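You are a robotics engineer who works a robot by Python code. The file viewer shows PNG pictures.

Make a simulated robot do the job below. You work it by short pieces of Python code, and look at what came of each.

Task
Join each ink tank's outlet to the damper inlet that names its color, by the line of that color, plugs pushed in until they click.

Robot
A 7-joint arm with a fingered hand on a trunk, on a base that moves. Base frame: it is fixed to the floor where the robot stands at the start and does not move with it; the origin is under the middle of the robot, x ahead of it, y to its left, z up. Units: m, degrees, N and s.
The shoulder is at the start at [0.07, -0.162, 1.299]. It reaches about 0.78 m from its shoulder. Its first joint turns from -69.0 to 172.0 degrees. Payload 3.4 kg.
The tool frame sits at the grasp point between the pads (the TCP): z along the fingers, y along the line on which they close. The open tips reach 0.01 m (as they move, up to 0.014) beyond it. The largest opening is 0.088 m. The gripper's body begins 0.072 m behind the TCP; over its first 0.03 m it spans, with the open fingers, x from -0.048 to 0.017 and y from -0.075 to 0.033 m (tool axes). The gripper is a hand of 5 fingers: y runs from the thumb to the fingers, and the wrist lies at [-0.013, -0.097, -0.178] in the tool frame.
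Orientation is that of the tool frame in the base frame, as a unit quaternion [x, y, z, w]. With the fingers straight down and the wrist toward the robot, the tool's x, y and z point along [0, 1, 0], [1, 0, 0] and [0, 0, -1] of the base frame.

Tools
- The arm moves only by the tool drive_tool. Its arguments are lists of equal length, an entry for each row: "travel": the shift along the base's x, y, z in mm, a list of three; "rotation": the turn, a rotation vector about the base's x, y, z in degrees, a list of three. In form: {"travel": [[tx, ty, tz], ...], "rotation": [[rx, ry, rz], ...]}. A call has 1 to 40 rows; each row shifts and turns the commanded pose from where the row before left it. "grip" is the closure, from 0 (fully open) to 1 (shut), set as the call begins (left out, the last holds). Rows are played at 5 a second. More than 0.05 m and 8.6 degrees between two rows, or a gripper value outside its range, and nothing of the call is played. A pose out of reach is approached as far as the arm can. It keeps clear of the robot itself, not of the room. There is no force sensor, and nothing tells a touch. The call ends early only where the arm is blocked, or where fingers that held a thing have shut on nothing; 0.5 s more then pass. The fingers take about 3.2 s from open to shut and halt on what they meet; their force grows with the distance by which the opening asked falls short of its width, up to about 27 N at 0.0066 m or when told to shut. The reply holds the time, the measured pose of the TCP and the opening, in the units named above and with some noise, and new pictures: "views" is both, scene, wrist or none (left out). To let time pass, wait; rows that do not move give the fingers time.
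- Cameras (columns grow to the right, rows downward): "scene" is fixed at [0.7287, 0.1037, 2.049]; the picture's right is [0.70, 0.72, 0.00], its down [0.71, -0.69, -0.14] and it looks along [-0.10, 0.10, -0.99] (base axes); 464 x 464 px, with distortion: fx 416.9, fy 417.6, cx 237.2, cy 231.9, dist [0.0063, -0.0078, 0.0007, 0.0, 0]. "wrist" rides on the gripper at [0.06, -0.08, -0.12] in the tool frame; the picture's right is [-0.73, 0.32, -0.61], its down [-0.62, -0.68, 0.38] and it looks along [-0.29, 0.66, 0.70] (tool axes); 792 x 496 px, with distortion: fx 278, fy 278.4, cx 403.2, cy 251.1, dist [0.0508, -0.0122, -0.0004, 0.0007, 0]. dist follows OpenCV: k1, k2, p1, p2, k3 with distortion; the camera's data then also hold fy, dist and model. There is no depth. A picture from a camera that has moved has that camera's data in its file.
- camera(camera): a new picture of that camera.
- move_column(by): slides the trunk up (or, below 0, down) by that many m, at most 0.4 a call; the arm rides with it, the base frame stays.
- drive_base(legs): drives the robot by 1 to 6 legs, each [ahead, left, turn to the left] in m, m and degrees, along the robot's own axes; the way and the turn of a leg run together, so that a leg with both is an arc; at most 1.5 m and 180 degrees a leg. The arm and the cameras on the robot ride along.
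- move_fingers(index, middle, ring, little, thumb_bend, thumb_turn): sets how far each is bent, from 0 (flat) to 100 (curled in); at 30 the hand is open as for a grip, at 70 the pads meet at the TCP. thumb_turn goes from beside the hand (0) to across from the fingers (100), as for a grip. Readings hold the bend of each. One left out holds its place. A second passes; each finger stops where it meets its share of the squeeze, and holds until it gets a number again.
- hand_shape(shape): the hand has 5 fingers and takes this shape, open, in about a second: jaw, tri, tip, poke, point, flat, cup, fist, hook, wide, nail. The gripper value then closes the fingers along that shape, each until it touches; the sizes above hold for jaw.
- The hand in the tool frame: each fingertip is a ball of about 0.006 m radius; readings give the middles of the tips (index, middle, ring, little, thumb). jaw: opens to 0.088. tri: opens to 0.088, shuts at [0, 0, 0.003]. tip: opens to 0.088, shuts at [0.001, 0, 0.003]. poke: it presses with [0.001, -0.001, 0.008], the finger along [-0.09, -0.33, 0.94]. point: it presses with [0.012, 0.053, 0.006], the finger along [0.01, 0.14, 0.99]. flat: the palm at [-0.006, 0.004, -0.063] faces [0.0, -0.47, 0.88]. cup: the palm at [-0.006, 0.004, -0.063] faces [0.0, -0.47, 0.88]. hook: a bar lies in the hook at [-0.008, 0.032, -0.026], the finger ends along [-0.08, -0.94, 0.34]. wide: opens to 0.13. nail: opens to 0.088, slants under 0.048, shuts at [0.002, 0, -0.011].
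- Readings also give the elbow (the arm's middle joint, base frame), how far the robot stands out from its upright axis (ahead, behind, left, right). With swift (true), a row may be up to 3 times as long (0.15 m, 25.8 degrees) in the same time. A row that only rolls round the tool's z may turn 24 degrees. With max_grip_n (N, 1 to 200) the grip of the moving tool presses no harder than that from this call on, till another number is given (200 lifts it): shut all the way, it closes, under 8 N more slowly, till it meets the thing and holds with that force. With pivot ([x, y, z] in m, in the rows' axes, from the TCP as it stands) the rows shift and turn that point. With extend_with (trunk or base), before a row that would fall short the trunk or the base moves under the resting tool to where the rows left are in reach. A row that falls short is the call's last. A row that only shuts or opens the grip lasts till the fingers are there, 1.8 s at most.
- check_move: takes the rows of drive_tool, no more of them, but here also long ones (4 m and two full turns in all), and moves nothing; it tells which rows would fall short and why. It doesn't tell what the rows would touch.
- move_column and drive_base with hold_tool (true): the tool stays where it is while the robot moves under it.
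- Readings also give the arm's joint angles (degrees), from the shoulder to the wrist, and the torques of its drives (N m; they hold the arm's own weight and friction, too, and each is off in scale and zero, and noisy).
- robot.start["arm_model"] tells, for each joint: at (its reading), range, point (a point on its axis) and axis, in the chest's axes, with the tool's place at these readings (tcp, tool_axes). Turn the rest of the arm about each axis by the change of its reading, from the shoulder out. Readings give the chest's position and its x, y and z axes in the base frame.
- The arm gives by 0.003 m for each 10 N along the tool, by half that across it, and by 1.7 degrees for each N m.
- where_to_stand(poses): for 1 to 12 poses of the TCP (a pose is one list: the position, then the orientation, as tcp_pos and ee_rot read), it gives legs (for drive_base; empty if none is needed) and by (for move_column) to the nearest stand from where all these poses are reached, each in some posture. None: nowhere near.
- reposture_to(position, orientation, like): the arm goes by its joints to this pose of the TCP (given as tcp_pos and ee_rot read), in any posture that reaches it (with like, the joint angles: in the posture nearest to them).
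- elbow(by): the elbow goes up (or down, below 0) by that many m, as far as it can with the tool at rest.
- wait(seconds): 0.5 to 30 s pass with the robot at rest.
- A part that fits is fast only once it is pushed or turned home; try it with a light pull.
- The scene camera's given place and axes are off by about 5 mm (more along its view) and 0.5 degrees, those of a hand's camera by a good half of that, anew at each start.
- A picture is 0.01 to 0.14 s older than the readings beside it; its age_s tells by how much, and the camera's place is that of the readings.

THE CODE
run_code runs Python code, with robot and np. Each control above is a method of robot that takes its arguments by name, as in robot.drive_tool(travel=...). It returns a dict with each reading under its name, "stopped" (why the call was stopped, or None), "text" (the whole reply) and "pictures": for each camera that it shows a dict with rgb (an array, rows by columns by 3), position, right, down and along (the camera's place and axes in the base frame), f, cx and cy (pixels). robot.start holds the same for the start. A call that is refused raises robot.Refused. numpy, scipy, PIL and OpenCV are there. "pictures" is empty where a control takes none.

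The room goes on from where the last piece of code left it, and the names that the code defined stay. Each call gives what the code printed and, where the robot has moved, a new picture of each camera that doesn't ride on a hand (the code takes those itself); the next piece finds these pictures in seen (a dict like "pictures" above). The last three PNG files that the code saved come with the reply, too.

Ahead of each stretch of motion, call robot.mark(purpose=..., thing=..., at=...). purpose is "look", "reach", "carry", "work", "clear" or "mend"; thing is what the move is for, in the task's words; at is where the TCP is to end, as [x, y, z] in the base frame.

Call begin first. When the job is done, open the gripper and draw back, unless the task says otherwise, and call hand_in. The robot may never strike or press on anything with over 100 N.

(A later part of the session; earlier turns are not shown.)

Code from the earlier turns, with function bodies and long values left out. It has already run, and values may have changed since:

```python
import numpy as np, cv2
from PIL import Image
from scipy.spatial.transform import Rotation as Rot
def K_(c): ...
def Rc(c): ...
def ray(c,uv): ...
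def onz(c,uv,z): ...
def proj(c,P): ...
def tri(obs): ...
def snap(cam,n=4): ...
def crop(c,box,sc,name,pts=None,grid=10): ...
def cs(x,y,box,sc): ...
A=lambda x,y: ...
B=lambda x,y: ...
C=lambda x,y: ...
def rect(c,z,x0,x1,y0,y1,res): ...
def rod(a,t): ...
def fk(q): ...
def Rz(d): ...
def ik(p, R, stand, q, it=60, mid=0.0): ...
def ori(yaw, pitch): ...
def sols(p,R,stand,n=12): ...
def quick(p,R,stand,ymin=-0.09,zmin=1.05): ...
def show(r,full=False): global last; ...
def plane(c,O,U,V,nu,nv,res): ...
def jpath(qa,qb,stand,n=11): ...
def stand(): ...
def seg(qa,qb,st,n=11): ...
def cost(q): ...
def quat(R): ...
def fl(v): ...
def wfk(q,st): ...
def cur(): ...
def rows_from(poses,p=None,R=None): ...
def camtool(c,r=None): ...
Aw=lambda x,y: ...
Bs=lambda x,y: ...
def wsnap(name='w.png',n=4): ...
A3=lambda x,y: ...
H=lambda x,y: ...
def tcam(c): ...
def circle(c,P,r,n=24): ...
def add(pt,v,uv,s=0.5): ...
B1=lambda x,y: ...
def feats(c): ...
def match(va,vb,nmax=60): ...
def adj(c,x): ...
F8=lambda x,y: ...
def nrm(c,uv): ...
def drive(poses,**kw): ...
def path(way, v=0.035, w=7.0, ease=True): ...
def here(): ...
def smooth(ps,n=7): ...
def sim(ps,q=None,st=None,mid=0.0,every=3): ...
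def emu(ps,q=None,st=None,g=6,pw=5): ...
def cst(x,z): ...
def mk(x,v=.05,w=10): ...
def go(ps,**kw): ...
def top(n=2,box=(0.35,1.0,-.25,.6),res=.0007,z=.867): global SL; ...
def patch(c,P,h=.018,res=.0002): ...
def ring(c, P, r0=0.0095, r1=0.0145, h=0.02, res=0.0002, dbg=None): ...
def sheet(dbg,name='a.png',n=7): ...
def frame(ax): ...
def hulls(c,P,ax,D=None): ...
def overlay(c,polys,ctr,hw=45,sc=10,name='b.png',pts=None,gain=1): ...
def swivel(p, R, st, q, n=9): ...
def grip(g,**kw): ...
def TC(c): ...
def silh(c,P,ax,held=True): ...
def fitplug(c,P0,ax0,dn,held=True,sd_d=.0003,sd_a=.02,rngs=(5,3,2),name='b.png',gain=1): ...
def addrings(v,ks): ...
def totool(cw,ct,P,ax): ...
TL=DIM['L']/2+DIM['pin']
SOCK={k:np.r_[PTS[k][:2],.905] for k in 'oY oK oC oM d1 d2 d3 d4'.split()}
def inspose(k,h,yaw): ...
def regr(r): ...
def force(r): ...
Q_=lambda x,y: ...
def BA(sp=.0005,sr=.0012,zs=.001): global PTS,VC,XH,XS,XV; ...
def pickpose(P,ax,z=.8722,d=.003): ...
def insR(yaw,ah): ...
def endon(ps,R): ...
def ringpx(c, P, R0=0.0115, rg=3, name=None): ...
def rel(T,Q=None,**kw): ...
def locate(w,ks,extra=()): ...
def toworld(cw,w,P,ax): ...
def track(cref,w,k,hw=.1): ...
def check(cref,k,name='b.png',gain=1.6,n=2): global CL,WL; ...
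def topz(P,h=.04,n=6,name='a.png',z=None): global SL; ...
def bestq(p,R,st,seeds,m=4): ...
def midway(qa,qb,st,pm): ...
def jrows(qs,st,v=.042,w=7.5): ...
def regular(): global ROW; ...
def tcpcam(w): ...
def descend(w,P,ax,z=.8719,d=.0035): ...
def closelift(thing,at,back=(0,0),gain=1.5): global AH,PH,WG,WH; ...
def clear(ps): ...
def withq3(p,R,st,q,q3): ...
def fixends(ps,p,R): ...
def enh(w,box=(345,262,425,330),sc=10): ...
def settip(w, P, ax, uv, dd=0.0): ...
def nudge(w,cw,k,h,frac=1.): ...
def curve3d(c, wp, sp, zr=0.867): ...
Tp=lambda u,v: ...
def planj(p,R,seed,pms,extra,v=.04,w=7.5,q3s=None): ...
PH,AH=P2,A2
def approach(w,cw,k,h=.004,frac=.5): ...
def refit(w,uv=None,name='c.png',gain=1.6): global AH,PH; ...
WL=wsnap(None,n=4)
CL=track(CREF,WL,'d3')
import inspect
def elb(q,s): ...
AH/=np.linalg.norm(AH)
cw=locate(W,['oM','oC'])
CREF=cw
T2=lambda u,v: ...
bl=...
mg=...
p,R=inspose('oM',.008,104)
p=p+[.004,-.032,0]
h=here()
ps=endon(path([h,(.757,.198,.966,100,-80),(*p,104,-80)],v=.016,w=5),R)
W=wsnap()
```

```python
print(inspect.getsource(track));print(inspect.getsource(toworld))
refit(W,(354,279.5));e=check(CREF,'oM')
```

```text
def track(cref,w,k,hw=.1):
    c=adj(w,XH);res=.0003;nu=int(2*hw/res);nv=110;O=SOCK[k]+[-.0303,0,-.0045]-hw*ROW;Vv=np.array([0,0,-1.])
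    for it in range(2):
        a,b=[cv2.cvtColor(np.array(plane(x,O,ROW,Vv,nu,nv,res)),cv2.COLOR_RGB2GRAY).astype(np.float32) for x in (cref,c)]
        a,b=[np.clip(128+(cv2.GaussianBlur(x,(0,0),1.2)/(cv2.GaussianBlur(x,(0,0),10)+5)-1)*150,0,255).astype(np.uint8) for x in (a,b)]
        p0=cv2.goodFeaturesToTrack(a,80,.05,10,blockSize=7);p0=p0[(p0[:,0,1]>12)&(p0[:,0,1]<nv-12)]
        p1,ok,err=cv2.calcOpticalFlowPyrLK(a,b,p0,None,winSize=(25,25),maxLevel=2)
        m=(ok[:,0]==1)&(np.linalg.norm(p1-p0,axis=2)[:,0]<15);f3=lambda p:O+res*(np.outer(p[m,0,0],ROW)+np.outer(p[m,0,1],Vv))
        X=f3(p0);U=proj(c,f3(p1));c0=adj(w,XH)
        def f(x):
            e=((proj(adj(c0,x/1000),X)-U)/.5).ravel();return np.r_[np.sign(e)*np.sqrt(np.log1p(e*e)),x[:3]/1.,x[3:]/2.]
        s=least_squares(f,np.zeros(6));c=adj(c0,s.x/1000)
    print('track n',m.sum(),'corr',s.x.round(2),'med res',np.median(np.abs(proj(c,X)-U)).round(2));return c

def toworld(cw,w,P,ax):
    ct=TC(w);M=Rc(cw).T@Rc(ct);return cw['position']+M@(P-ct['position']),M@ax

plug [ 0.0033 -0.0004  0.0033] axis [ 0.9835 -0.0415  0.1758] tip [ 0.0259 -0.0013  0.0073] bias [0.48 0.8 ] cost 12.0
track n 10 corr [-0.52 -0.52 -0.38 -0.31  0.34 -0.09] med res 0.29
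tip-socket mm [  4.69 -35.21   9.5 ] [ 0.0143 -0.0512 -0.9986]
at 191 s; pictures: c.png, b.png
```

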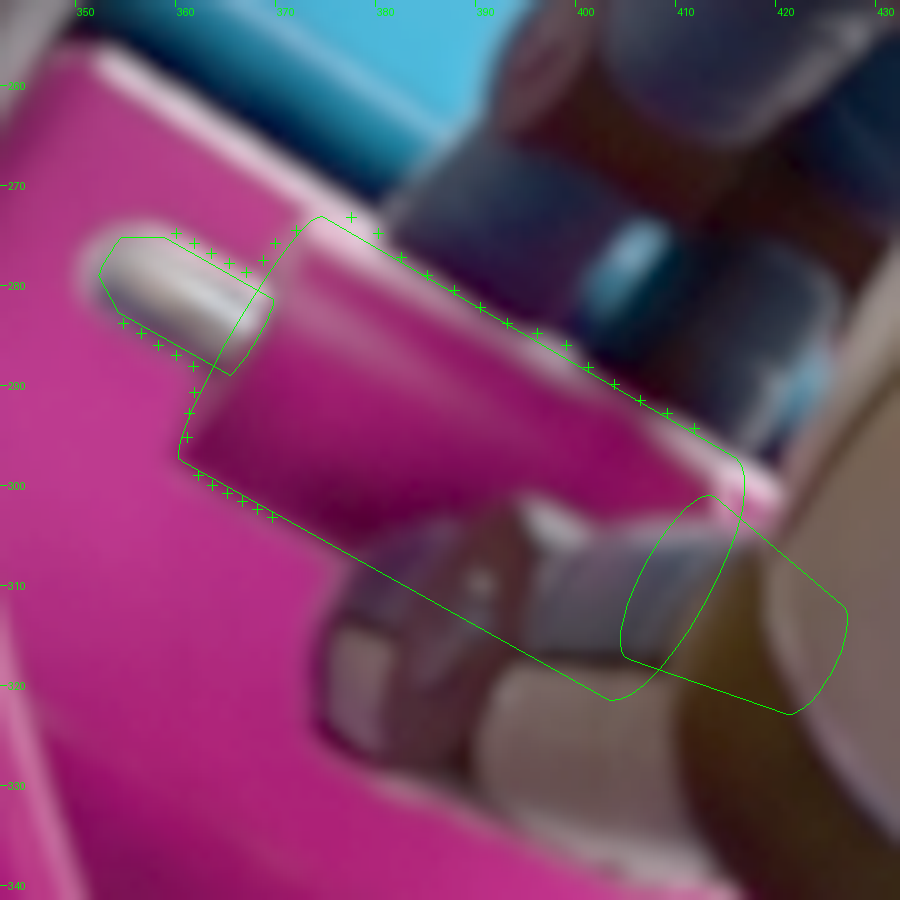

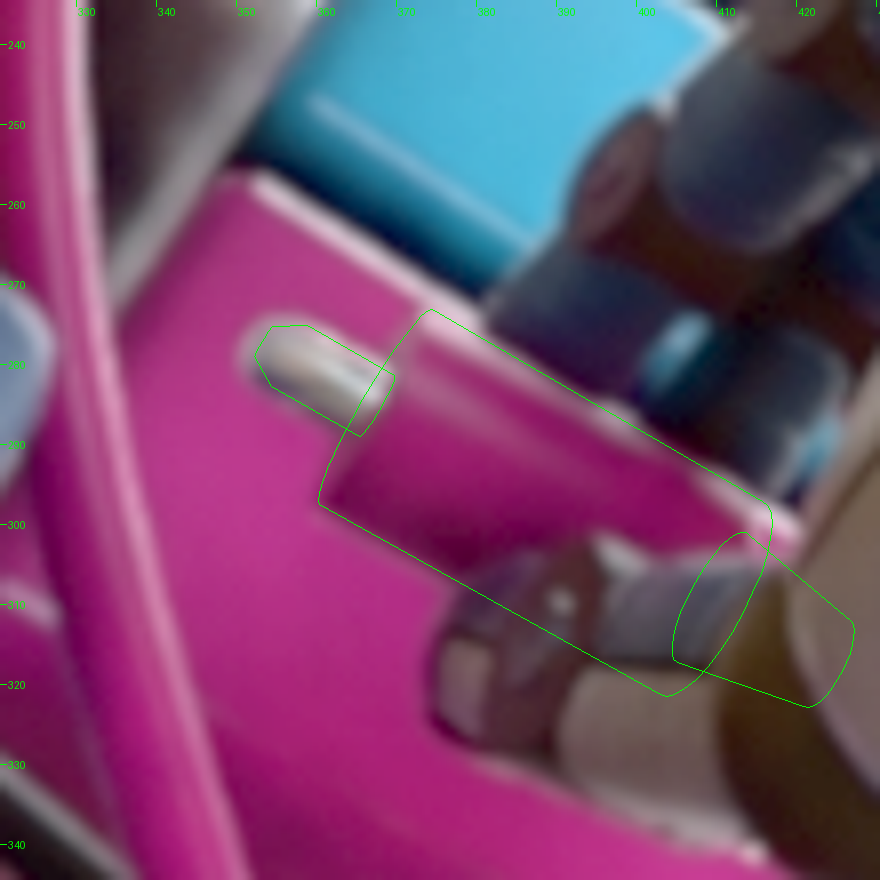

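```python
r=rel([[-1,5,-3.5],[-3,14,-1],[-3,18,0],[-2,18,0],[-1,12,0],[0,4,0],[0,0,0],[1,-8,0.5],[2.3,-15,0.5],[1.5,-9,0],[.5,-4,0]],[[0,0,0]]*7+[[0,0,-1.],[0,0,-2],[0,0,-1],[0,0,0]])
W=wsnap();top(4,box=(.66,.86,.08,.40),res=.0003,z=.93);e=check(CREF,'oM')
```

```text
{'stopped': None, 'time_s': 193.4, 'tcp_pos': [0.7609, 0.2243, 0.9361], 'finger_gap': 0.0074, 'joint angles': [-9.1, 63.0, -55.2, 70.4, -82.7, -60.4, 84.1], 'elbow': [0.5523, 0.0178, 1.2251], 'chest position': [0.1435, 0.1337, 1.3885]}
F [-2.  -0.7  0.8]
track n 19 corr [ 0.39 -0.06  0.38  0.09 -0.04  0.1 ] med res 0.13
tip-socket mm [1.16 0.51 5.1 ] [ 0.0073 -0.0512 -0.9987]
at 194 s; pictures: scene, w.png, a.png, b.png
```

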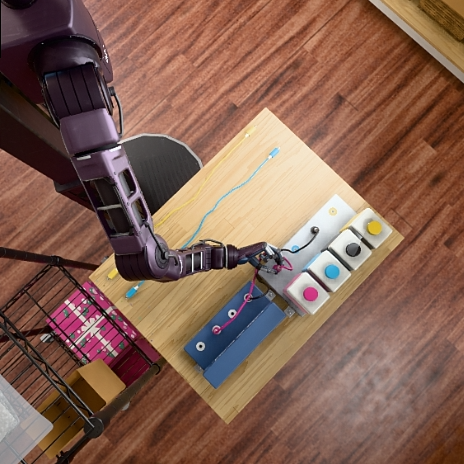

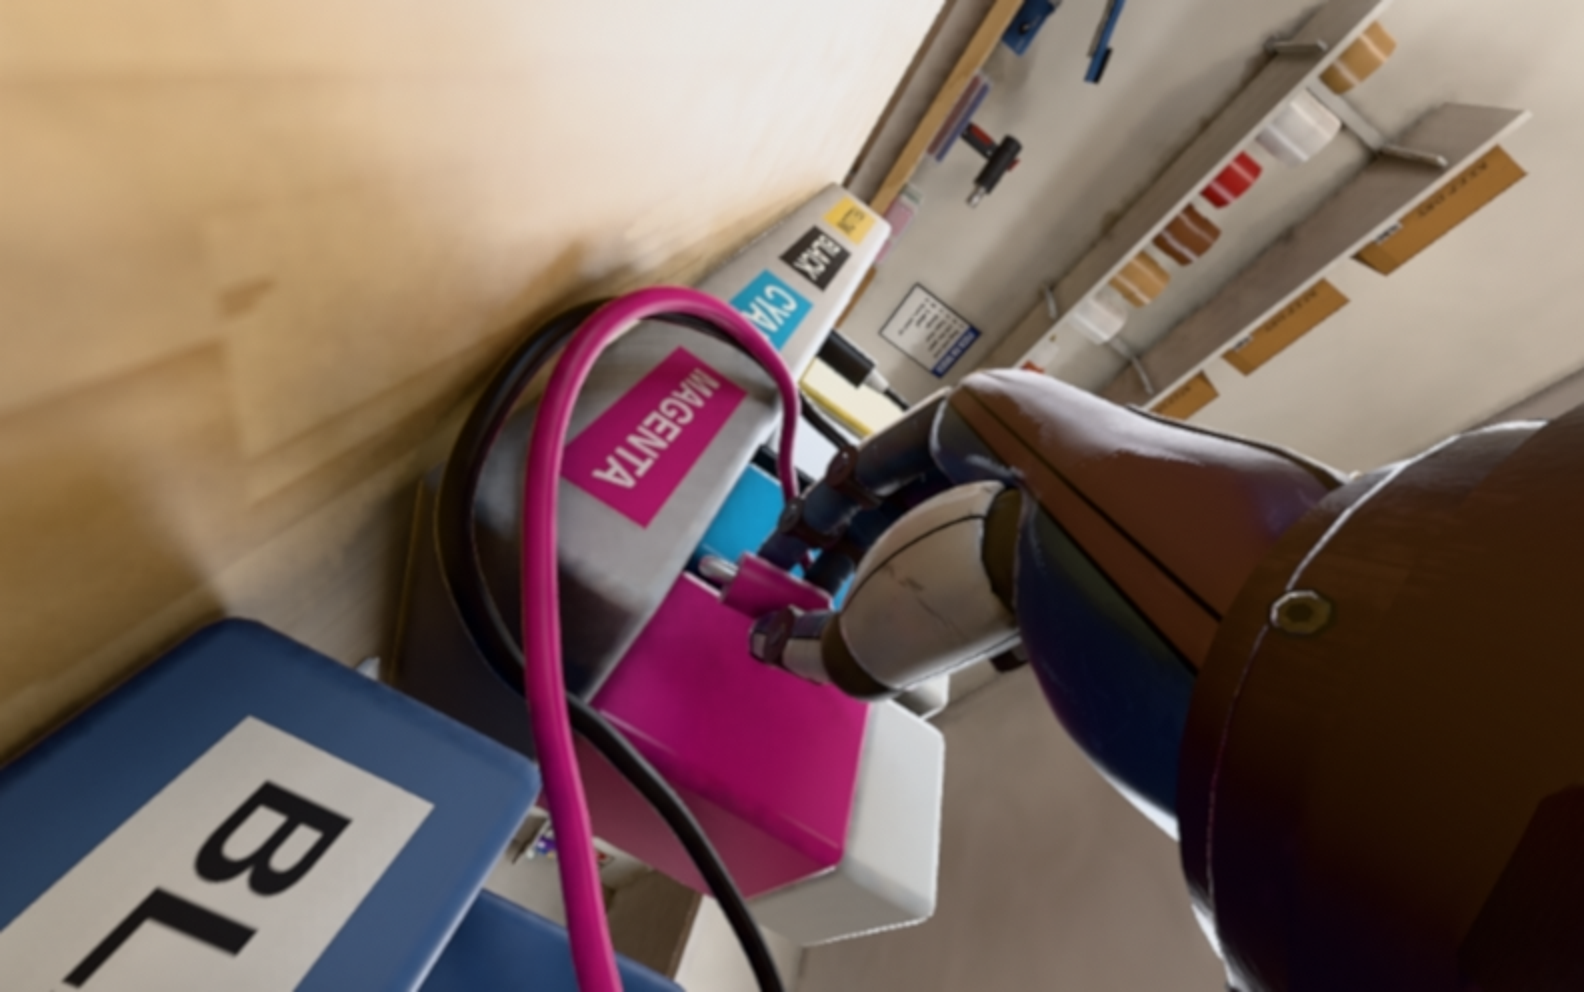

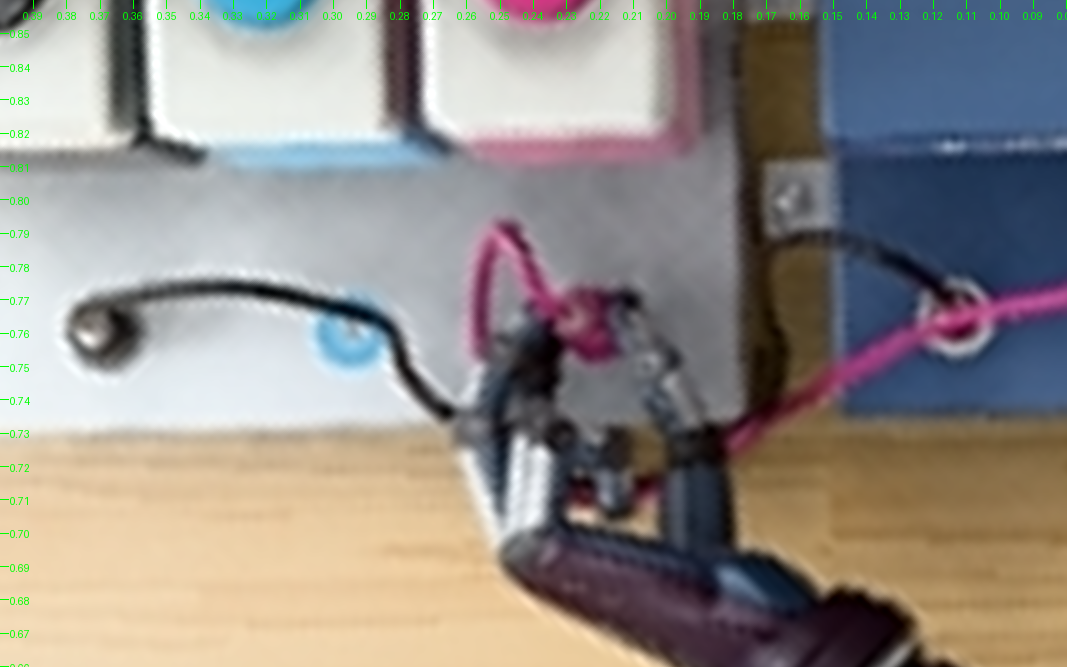

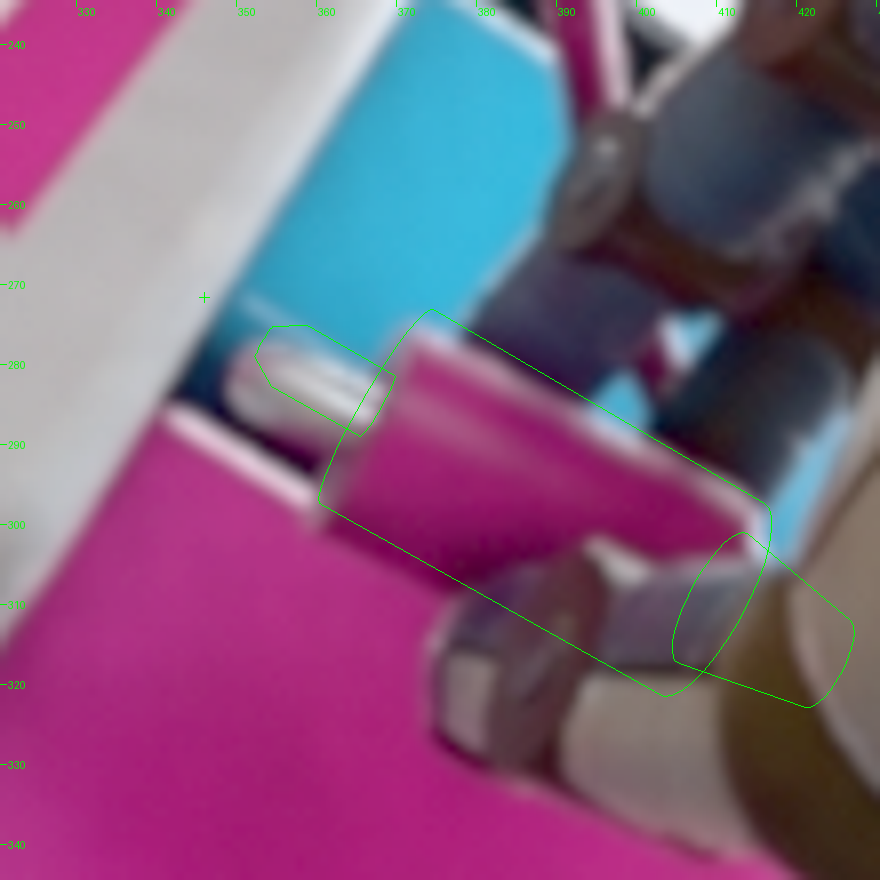

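```python
print(last['fingertips'])
refit(WL,(353,282.5));Pw,aw=toworld(CL,WL,PH,AH);print((Pw+TL*aw-SOCK['oM'])*1000,aw)
SL=adj(snap('scene',8),XS);overlay(SL,hulls(SL,Pw,aw),proj(SL,Pw),14,30,'a.png',pts=proj(SL,np.array([Pw-.02*aw,SOCK['oM'],SOCK['oC']])),gain=1.3)
mg=[H(*x) for x in [(812,570),(792,495),(786,460),(790,410),(775,365),(740,325),(690,300),(640,302),(590,335),(555,400),(540,520),(545,700)]]
for u in mg[1:7]:
    d=onz(CL,u,CL['position'][2]+1)-CL['position']
    print([tuple((CL['position']+d*(x-CL['position'][0])/d[0]).round(3).tolist()) for x in (.71,.72,.73,.74,.75,.76)])
```

```text
[[0.0092, 0.0089, 0.0042], [-0.0083, 0.0111, 0.0036], [-0.0214, -0.0043, -0.056], [-0.0317, -0.0043, -0.0592], [-0.0001, -0.0121, 0.0027]]
plug [ 0.0033 -0.0013  0.0033] axis [ 0.9786 -0.1081  0.1751] tip [ 0.0258 -0.0038  0.0073] bias [0.3  0.92] cost 17.3
[ 1.5944 -1.8827  5.2348] [ 0.0193 -0.1167 -0.993 ]
[(0.71, 0.198, 0.914), (0.72, 0.211, 0.916), (0.73, 0.223, 0.918), (0.74, 0.236, 0.92), (0.75, 0.249, 0.922), (0.76, 0.262, 0.924)]
[(0.71, 0.206, 0.91), (0.72, 0.22, 0.911), (0.73, 0.234, 0.913), (0.74, 0.248, 0.914), (0.75, 0.262, 0.916), (0.76, 0.276, 0.917)]
[(0.71, 0.222, 0.906), (0.72, 0.238, 0.907), (0.73, 0.255, 0.907), (0.74, 0.272, 0.908), (0.75, 0.288, 0.909), (0.76, 0.305, 0.909)]
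[(0.71, 0.234, 0.898), (0.72, 0.253, 0.897), (0.73, 0.271, 0.897), (0.74, 0.29, 0.896), (0.75, 0.308, 0.895), (0.76, 0.327, 0.895)]
[(0.71, 0.24, 0.886), (0.72, 0.259, 0.884), (0.73, 0.279, 0.881), (0.74, 0.298, 0.879), (0.75, 0.318, 0.876), (0.76, 0.337, 0.874)]
[(0.71, 0.236, 0.875), (0.72, 0.254, 0.87), (0.73, 0.273, 0.866), (0.74, 0.292, 0.862), (0.75, 0.311, 0.857), (0.76, 0.33, 0.853)]
at 194 s; pictures: c.png, a.png
```

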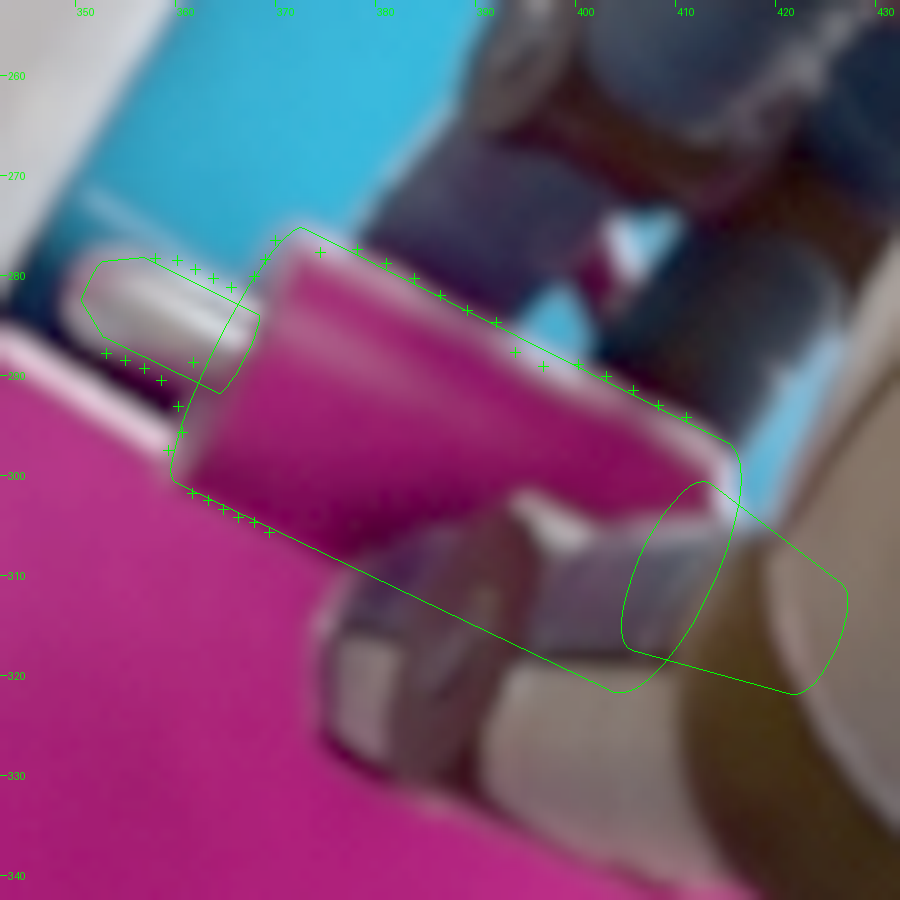

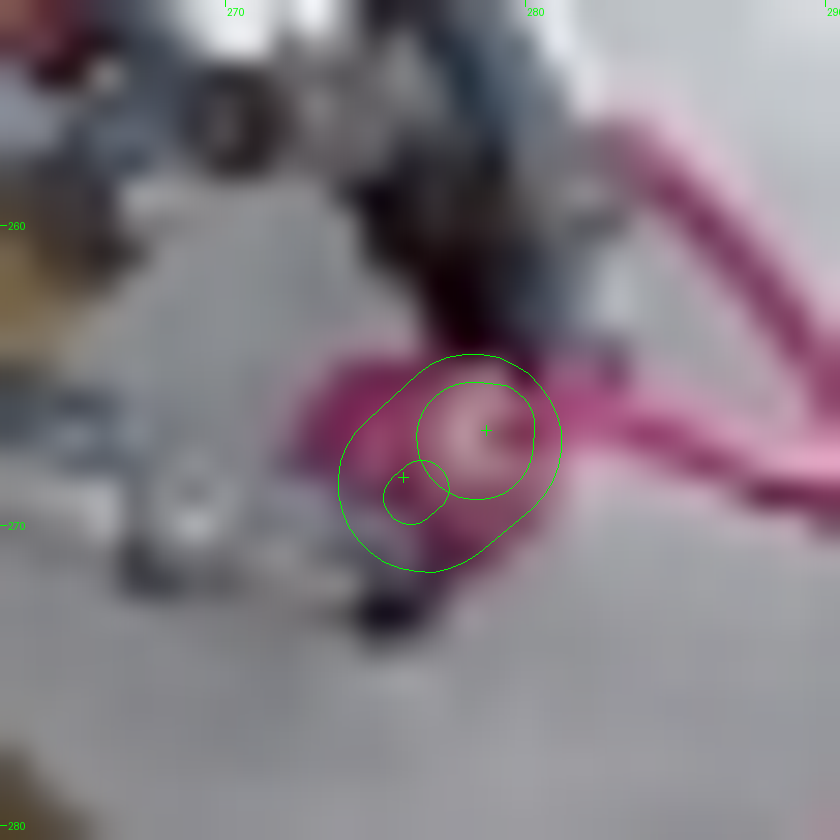

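```python
def nudge2(w,cw,k,h,dr):
    dr=np.array(dr,float);Pw,aw=toworld(cw,w,PH,AH);tcp,_=toworld(cw,w,np.zeros(3),AH);M=Rot.from_rotvec(np.radians(dr)).as_matrix()
    tip=tcp+M@(Pw+TL*aw-tcp);D=(SOCK[k]+[0,0,h]-tip)*1000;print('move',D,dr,M@aw,'cam at home',(tcp+M@(cw['position']-tcp))[2]+D[2]/1000-h-.015)
    return [[D[0],D[1],D[2]*.4],[0,0,D[2]*.6]],[dr,dr*0]
T,Q=nudge2(WL,CL,'oM',.0012,[3.5,3.5,4])
r=rel(T,Q);e=check(CREF,'oM')
```

```text
move [-0.1389  0.0661 -3.7188] [3.5 3.5 4. ] [-0.0355 -0.0564 -0.9978] cam at home 0.8816454279014115
{'stopped': None, 'time_s': 194.3, 'tcp_pos': [0.7603, 0.2244, 0.9331], 'finger_gap': 0.0074, 'joint angles': [-8.2, 62.8, -56.9, 66.4, -89.2, -60.6, 94.9], 'elbow': [0.5565, 0.0173, 1.2246], 'chest position': [0.1436, 0.1336, 1.3885]}
F [-1.8 -0.8  1. ]
track n 19 corr [-0.41 -0.06  0.27  0.61  0.37 -0.05] med res 0.13
tip-socket mm [-0.58  0.3   1.73] [-0.0346 -0.0603 -0.9976]
at 194 s; pictures: scene, b.png
```

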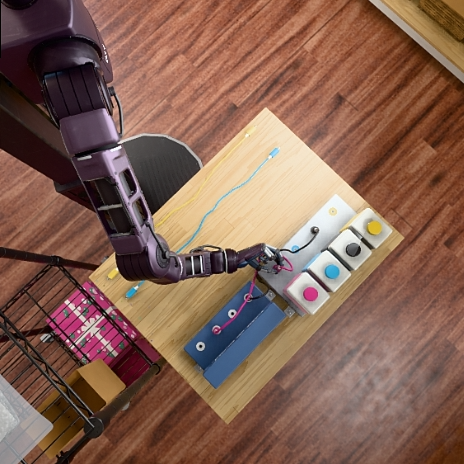

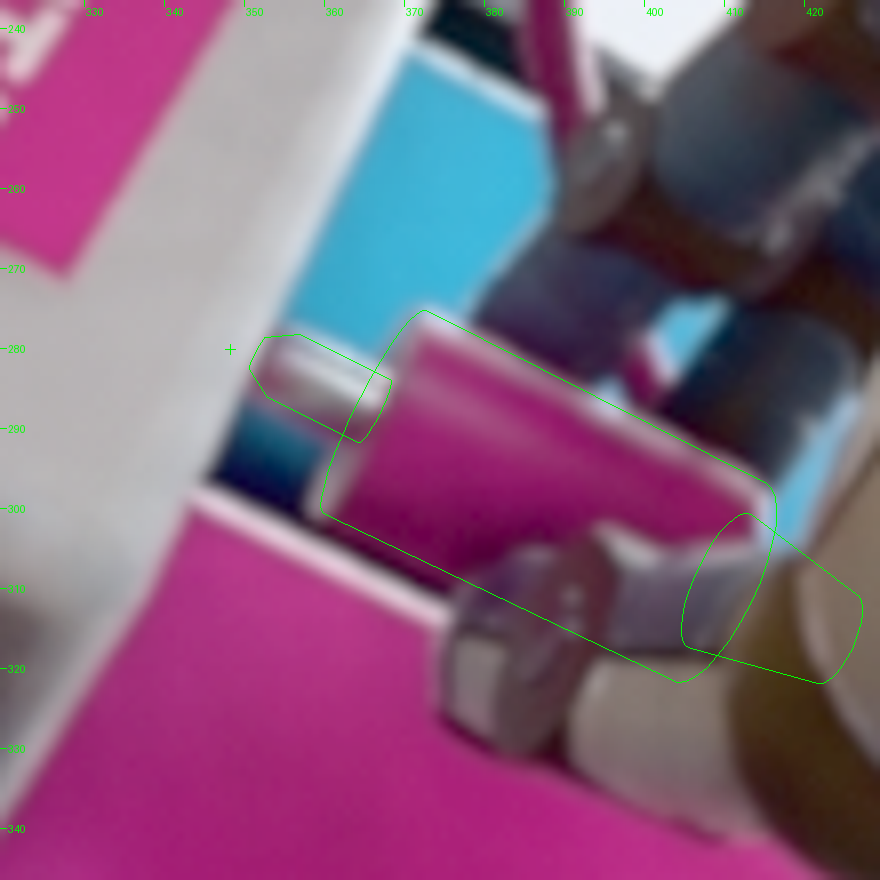

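```python
robot.mark(purpose='work',thing='magenta line plug into the magenta tank outlet',at=fl(np.array(last['tcp_pos'])+[0,0,-.015]))
CREF=CL
r=rel([[0.2,0,-3.8],[0,0,-3.2]]);e=check(CREF,'oM')
```

```text
{'stopped': None, 'time_s': 195.2, 'tcp_pos': [0.7598, 0.2259, 0.9281], 'finger_gap': 0.007, 'joint angles': [-7.4, 61.4, -57.3, 63.9, -90.5, -60.8, 96.3], 'elbow': [0.5503, 0.0206, 1.2194], 'chest position': [0.1421, 0.1343, 1.388]}
F [-1.2  1.3  5.6]
track n 44 corr [-0.58  0.35  1.13 -0.71  1.09  0.81] med res 0.07
tip-socket mm [-0.76  1.36 -3.74] [-0.0297 -0.0555 -0.998 ]
at 195 s; pictures: scene, b.png
```

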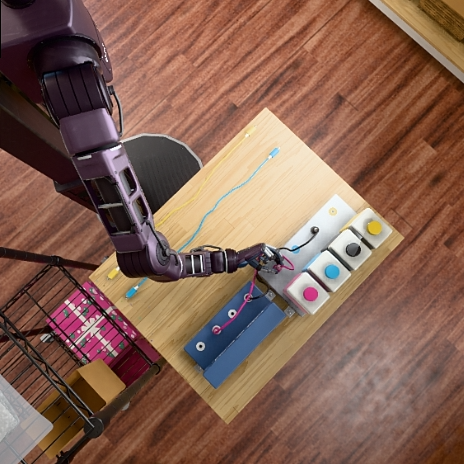

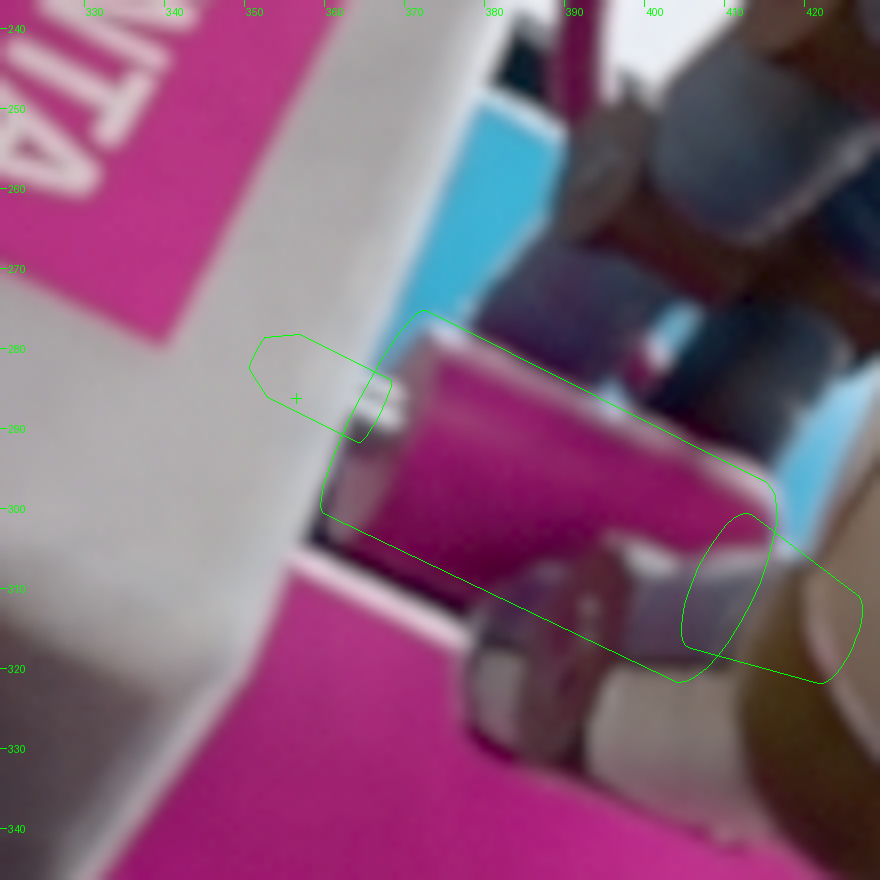

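```python
r=rel([[0,-.4,-3.5],[0,-.4,-3.5]]);e=check(CREF,'oM');print(r['fingertips'])
```

```text
{'stopped': None, 'time_s': 196.1, 'tcp_pos': [0.76, 0.2251, 0.9248], 'finger_gap': 0.007, 'joint angles': [-6.8, 60.1, -57.5, 61.7, -91.5, -61.1, 97.4], 'elbow': [0.5464, 0.0213, 1.2129], 'chest position': [0.1404, 0.1354, 1.3879]}
F [-2.1  1.6 12.5]
track n 45 corr [-0.83 -0.18  0.14 -0.36  0.58  0.1 ] med res 0.1
tip-socket mm [-1.07  1.24 -7.17] [-0.0254 -0.0505 -0.9984]
[[0.0087, 0.0087, 0.0037], [-0.0053, 0.0117, 0.0044], [-0.0214, -0.0043, -0.056], [-0.0317, -0.0043, -0.0592], [-0.0044, -0.0117, 0.002]]
at 196 s; pictures: scene, b.png
```

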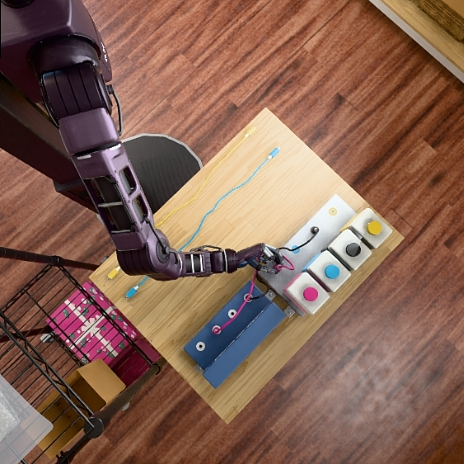

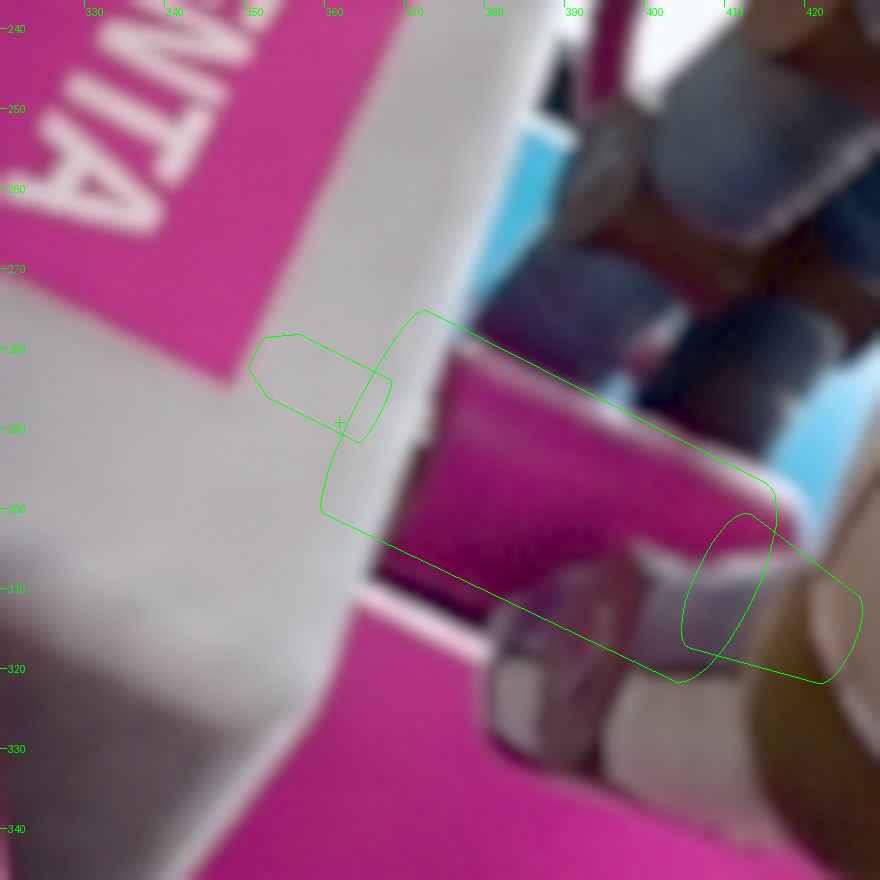

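```python
r=rel([[0.3,0,-2.5],[0.3,0,-2.3]]);e=check(CREF,'oM');print(r['fingertips'],CL['position'])
```

```text
{'stopped': None, 'time_s': 196.8, 'tcp_pos': [0.7604, 0.2241, 0.9181], 'finger_gap': 0.0066, 'joint angles': [-6.2, 59.0, -57.9, 59.7, -92.4, -61.0, 98.4], 'elbow': [0.5419, 0.0261, 1.2099], 'chest position': [0.1407, 0.1349, 1.3877]}
F [-5.2 -0.2 12. ]
track n 44 corr [ 1.15  0.84  0.22 -0.43  0.78  1.2 ] med res 0.07
tip-socket mm [ -1.31   0.45 -11.15] [-0.0254 -0.0532 -0.9983]
[[0.0087, 0.0087, 0.0037], [-0.0061, 0.0111, 0.0026], [-0.0214, -0.0043, -0.056], [-0.0317, -0.0043, -0.0592], [0.0003, -0.0127, 0.0033]] [0.6518 0.1146 0.884 ]
at 197 s; pictures: scene, b.png
```

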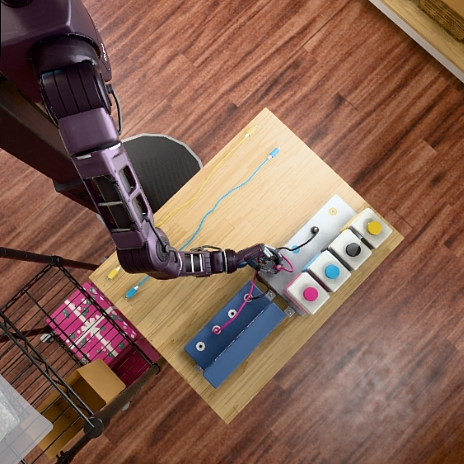

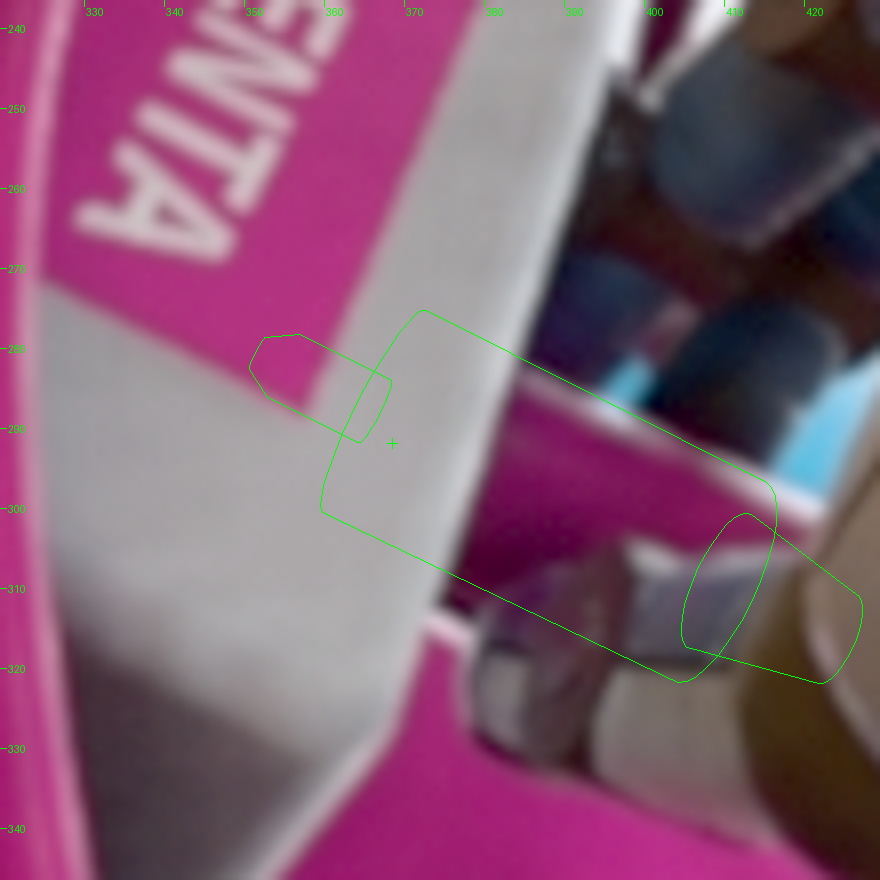

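```python
W=wsnap('w.png',6);c_=track(CREF,W,'oM')
Ph=SOCK['oM']+[0,0,.014];ah=np.array([0,0,-1.])
overlay(c_,hulls(c_,Ph,ah),proj(c_,Ph+[0,0,.008]),35,13,'b.png',gain=1.5);print(c_['position'],toworld(c_,W,np.zeros(3),AH)[0])
```

```text
track n 44 corr [ 1.15  0.84  0.21 -0.42  0.79  1.22] med res 0.07
[0.6518 0.1146 0.884 ] [0.7595 0.2252 0.9212]
at 197 s; pictures: w.png, b.png
```

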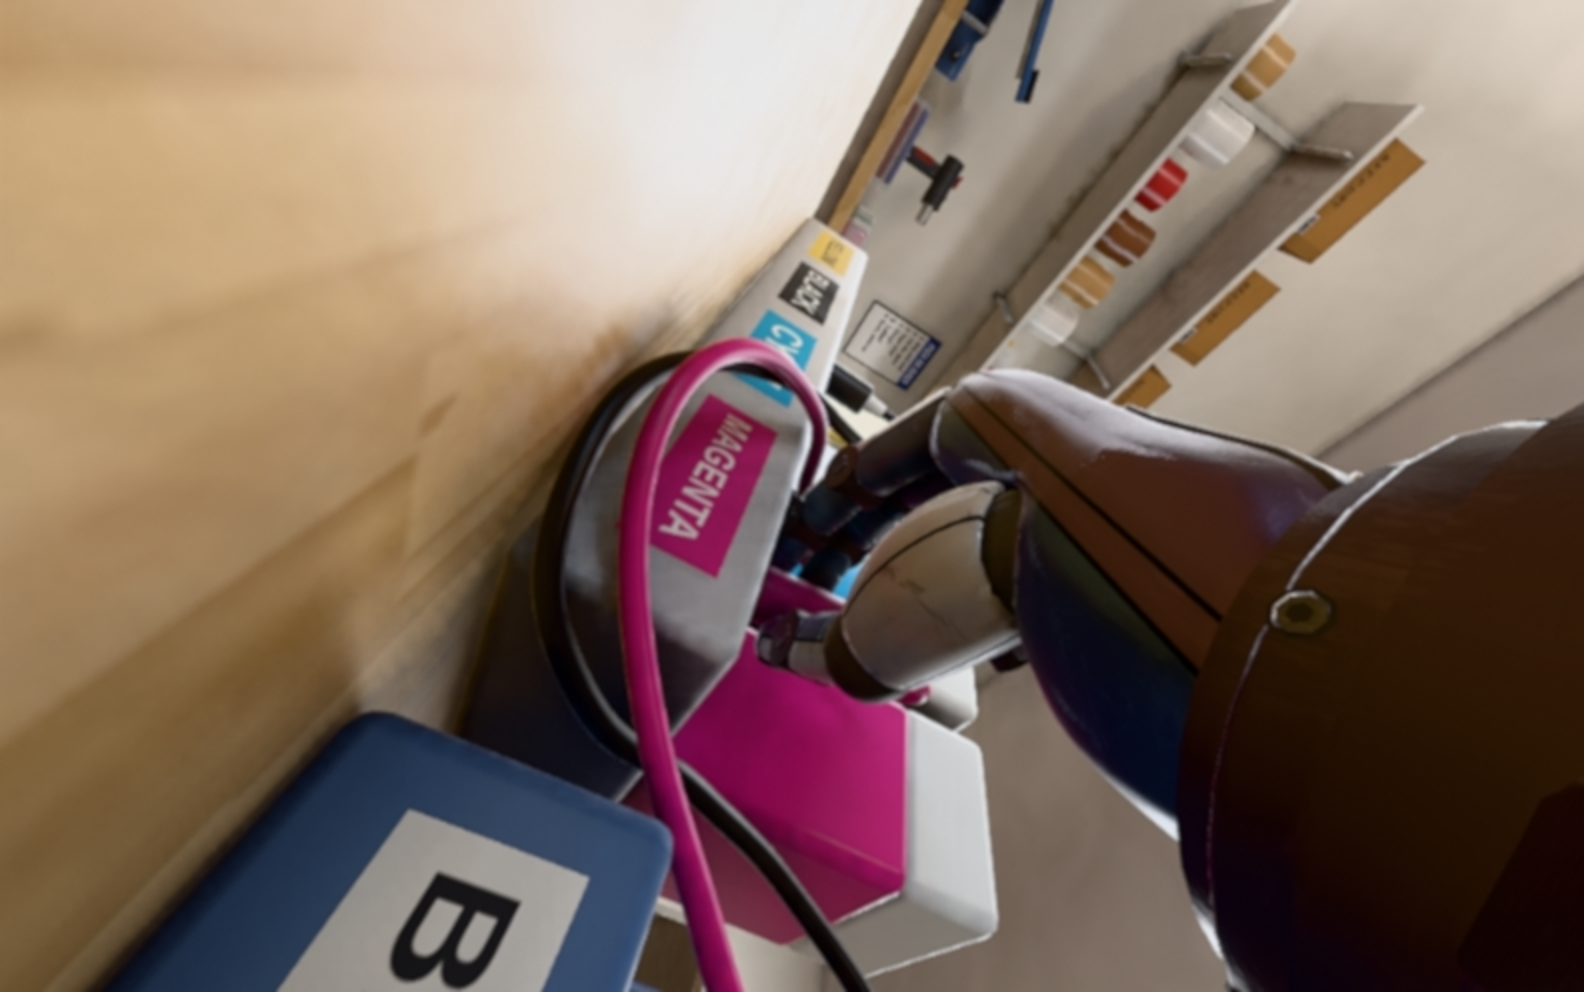

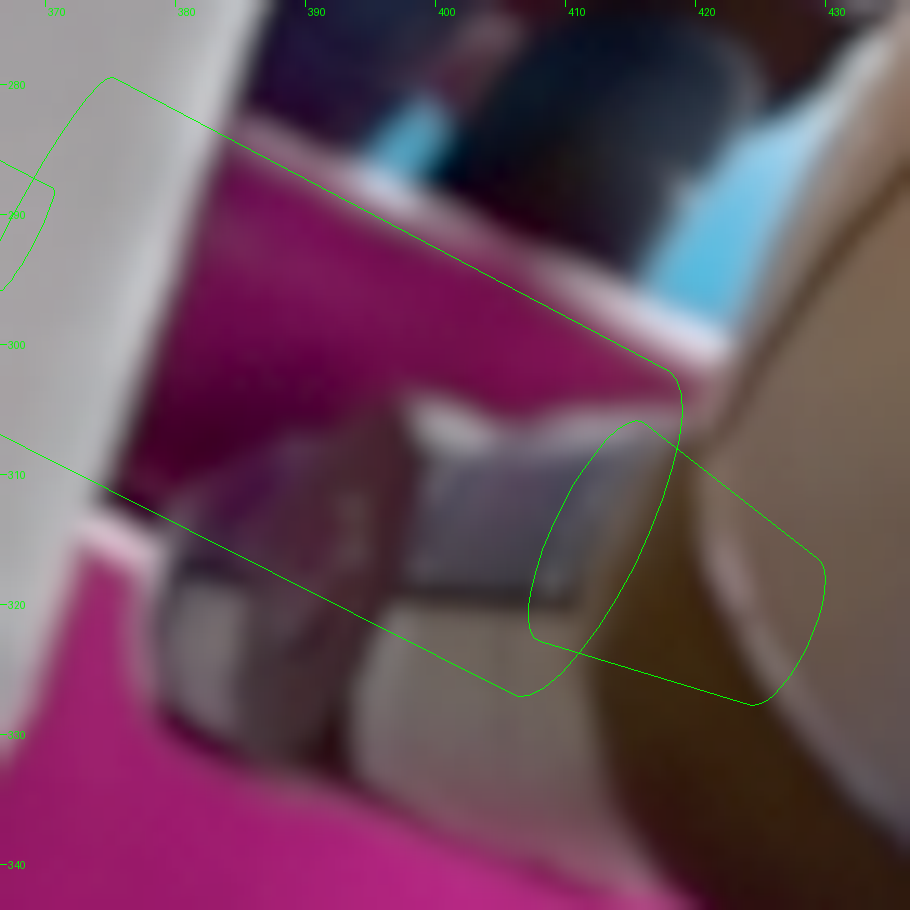

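```python
r=grip(1.0,max_grip_n=24)
r=rel([[0,0,0],[0,0,-2.5],[0,0,-2.5]])
def home(k,gain=1.5):
    global WL,CL
    WL=wsnap(None,4);CL=track(CREF,WL,k);Ph=SOCK[k]+[0,0,.014]
    overlay(CL,hulls(CL,Ph,np.array([0,0,-1.])),proj(CL,Ph+[0,0,.004]),45,10,'b.png',gain=gain)
    Pw,aw=toworld(CL,WL,PH,AH);print('cam',CL['position'],'tcp',toworld(CL,WL,np.zeros(3),AH)[0],'hand depth',((Pw+TL*aw-SOCK[k])*1000).round(1),last['fingertips'])
home('oM')
```

```text
{'stopped': None, 'time_s': 197.5, 'tcp_pos': [0.7603, 0.2239, 0.9203], 'finger_gap': 0.0049, 'joint angles': [-6.2, 59.0, -57.8, 59.7, -92.3, -61.2, 98.4], 'elbow': [0.5456, 0.0269, 1.209], 'chest position': [0.1388, 0.1345, 1.3884]}
[[0.0096, 0.007, 0.0029], [-0.0091, 0.0092, 0.0032], [-0.0214, -0.0043, -0.056], [-0.0317, -0.0043, -0.0592], [0.0022, -0.0133, 0.0025]] [0.28, 7.84, 0.67, -0.19, 0.16, 1.24, 0.31]
{'stopped': None, 'time_s': 198.8, 'tcp_pos': [0.7594, 0.2247, 0.915], 'finger_gap': 0.0056, 'joint angles': [-5.5, 57.8, -58.2, 57.6, -93.3, -61.0, 99.3], 'elbow': [0.544, 0.027, 1.2023], 'chest position': [0.1391, 0.1335, 1.388]}
F [-5.9 -1.5 11.4]
track n 33 corr [ 0.88 -1.18  0.6  -1.45  0.    0.38] med res 0.07
cam [0.6518 0.1139 0.8774] tcp [0.7596 0.2246 0.9144] hand depth [ -1.3  -0.2 -18. ] [[0.0038, 0.008, 0.0036], [-0.0052, 0.0084, 0.0017], [-0.0214, -0.0043, -0.056], [-0.0317, -0.0043, -0.0592], [-0.0023, -0.013, 0.0027]]
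at 199 s; pictures: scene, b.png
```

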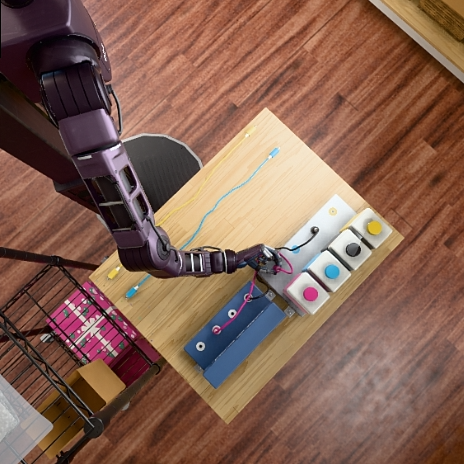

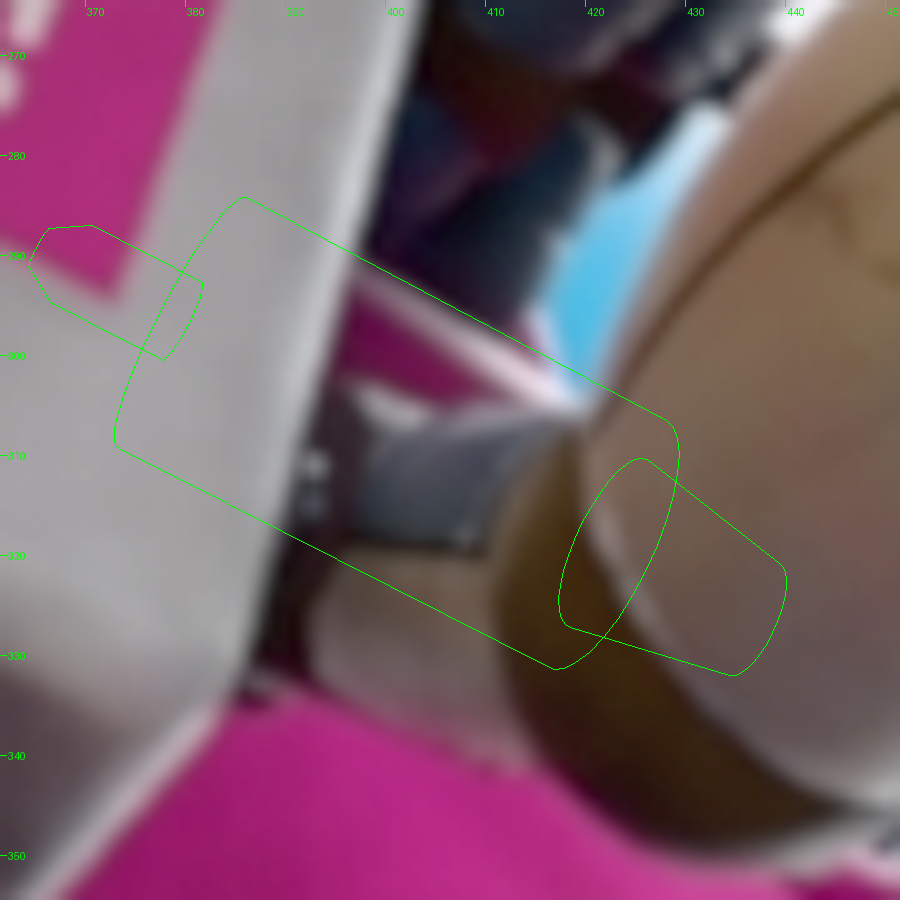

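```python
SL=adj(snap('scene',8),XS);overlay(SL,hulls(SL,Ph,ah),proj(SL,Ph),14,30,'a.png',pts=proj(SL,np.array([Ph-.02*ah])),gain=1.3)
Image.fromarray(WL['rgb']).resize((1584,992),Image.BICUBIC).save('w.png')
```

```text
at 199 s; pictures: a.png, w.png
```

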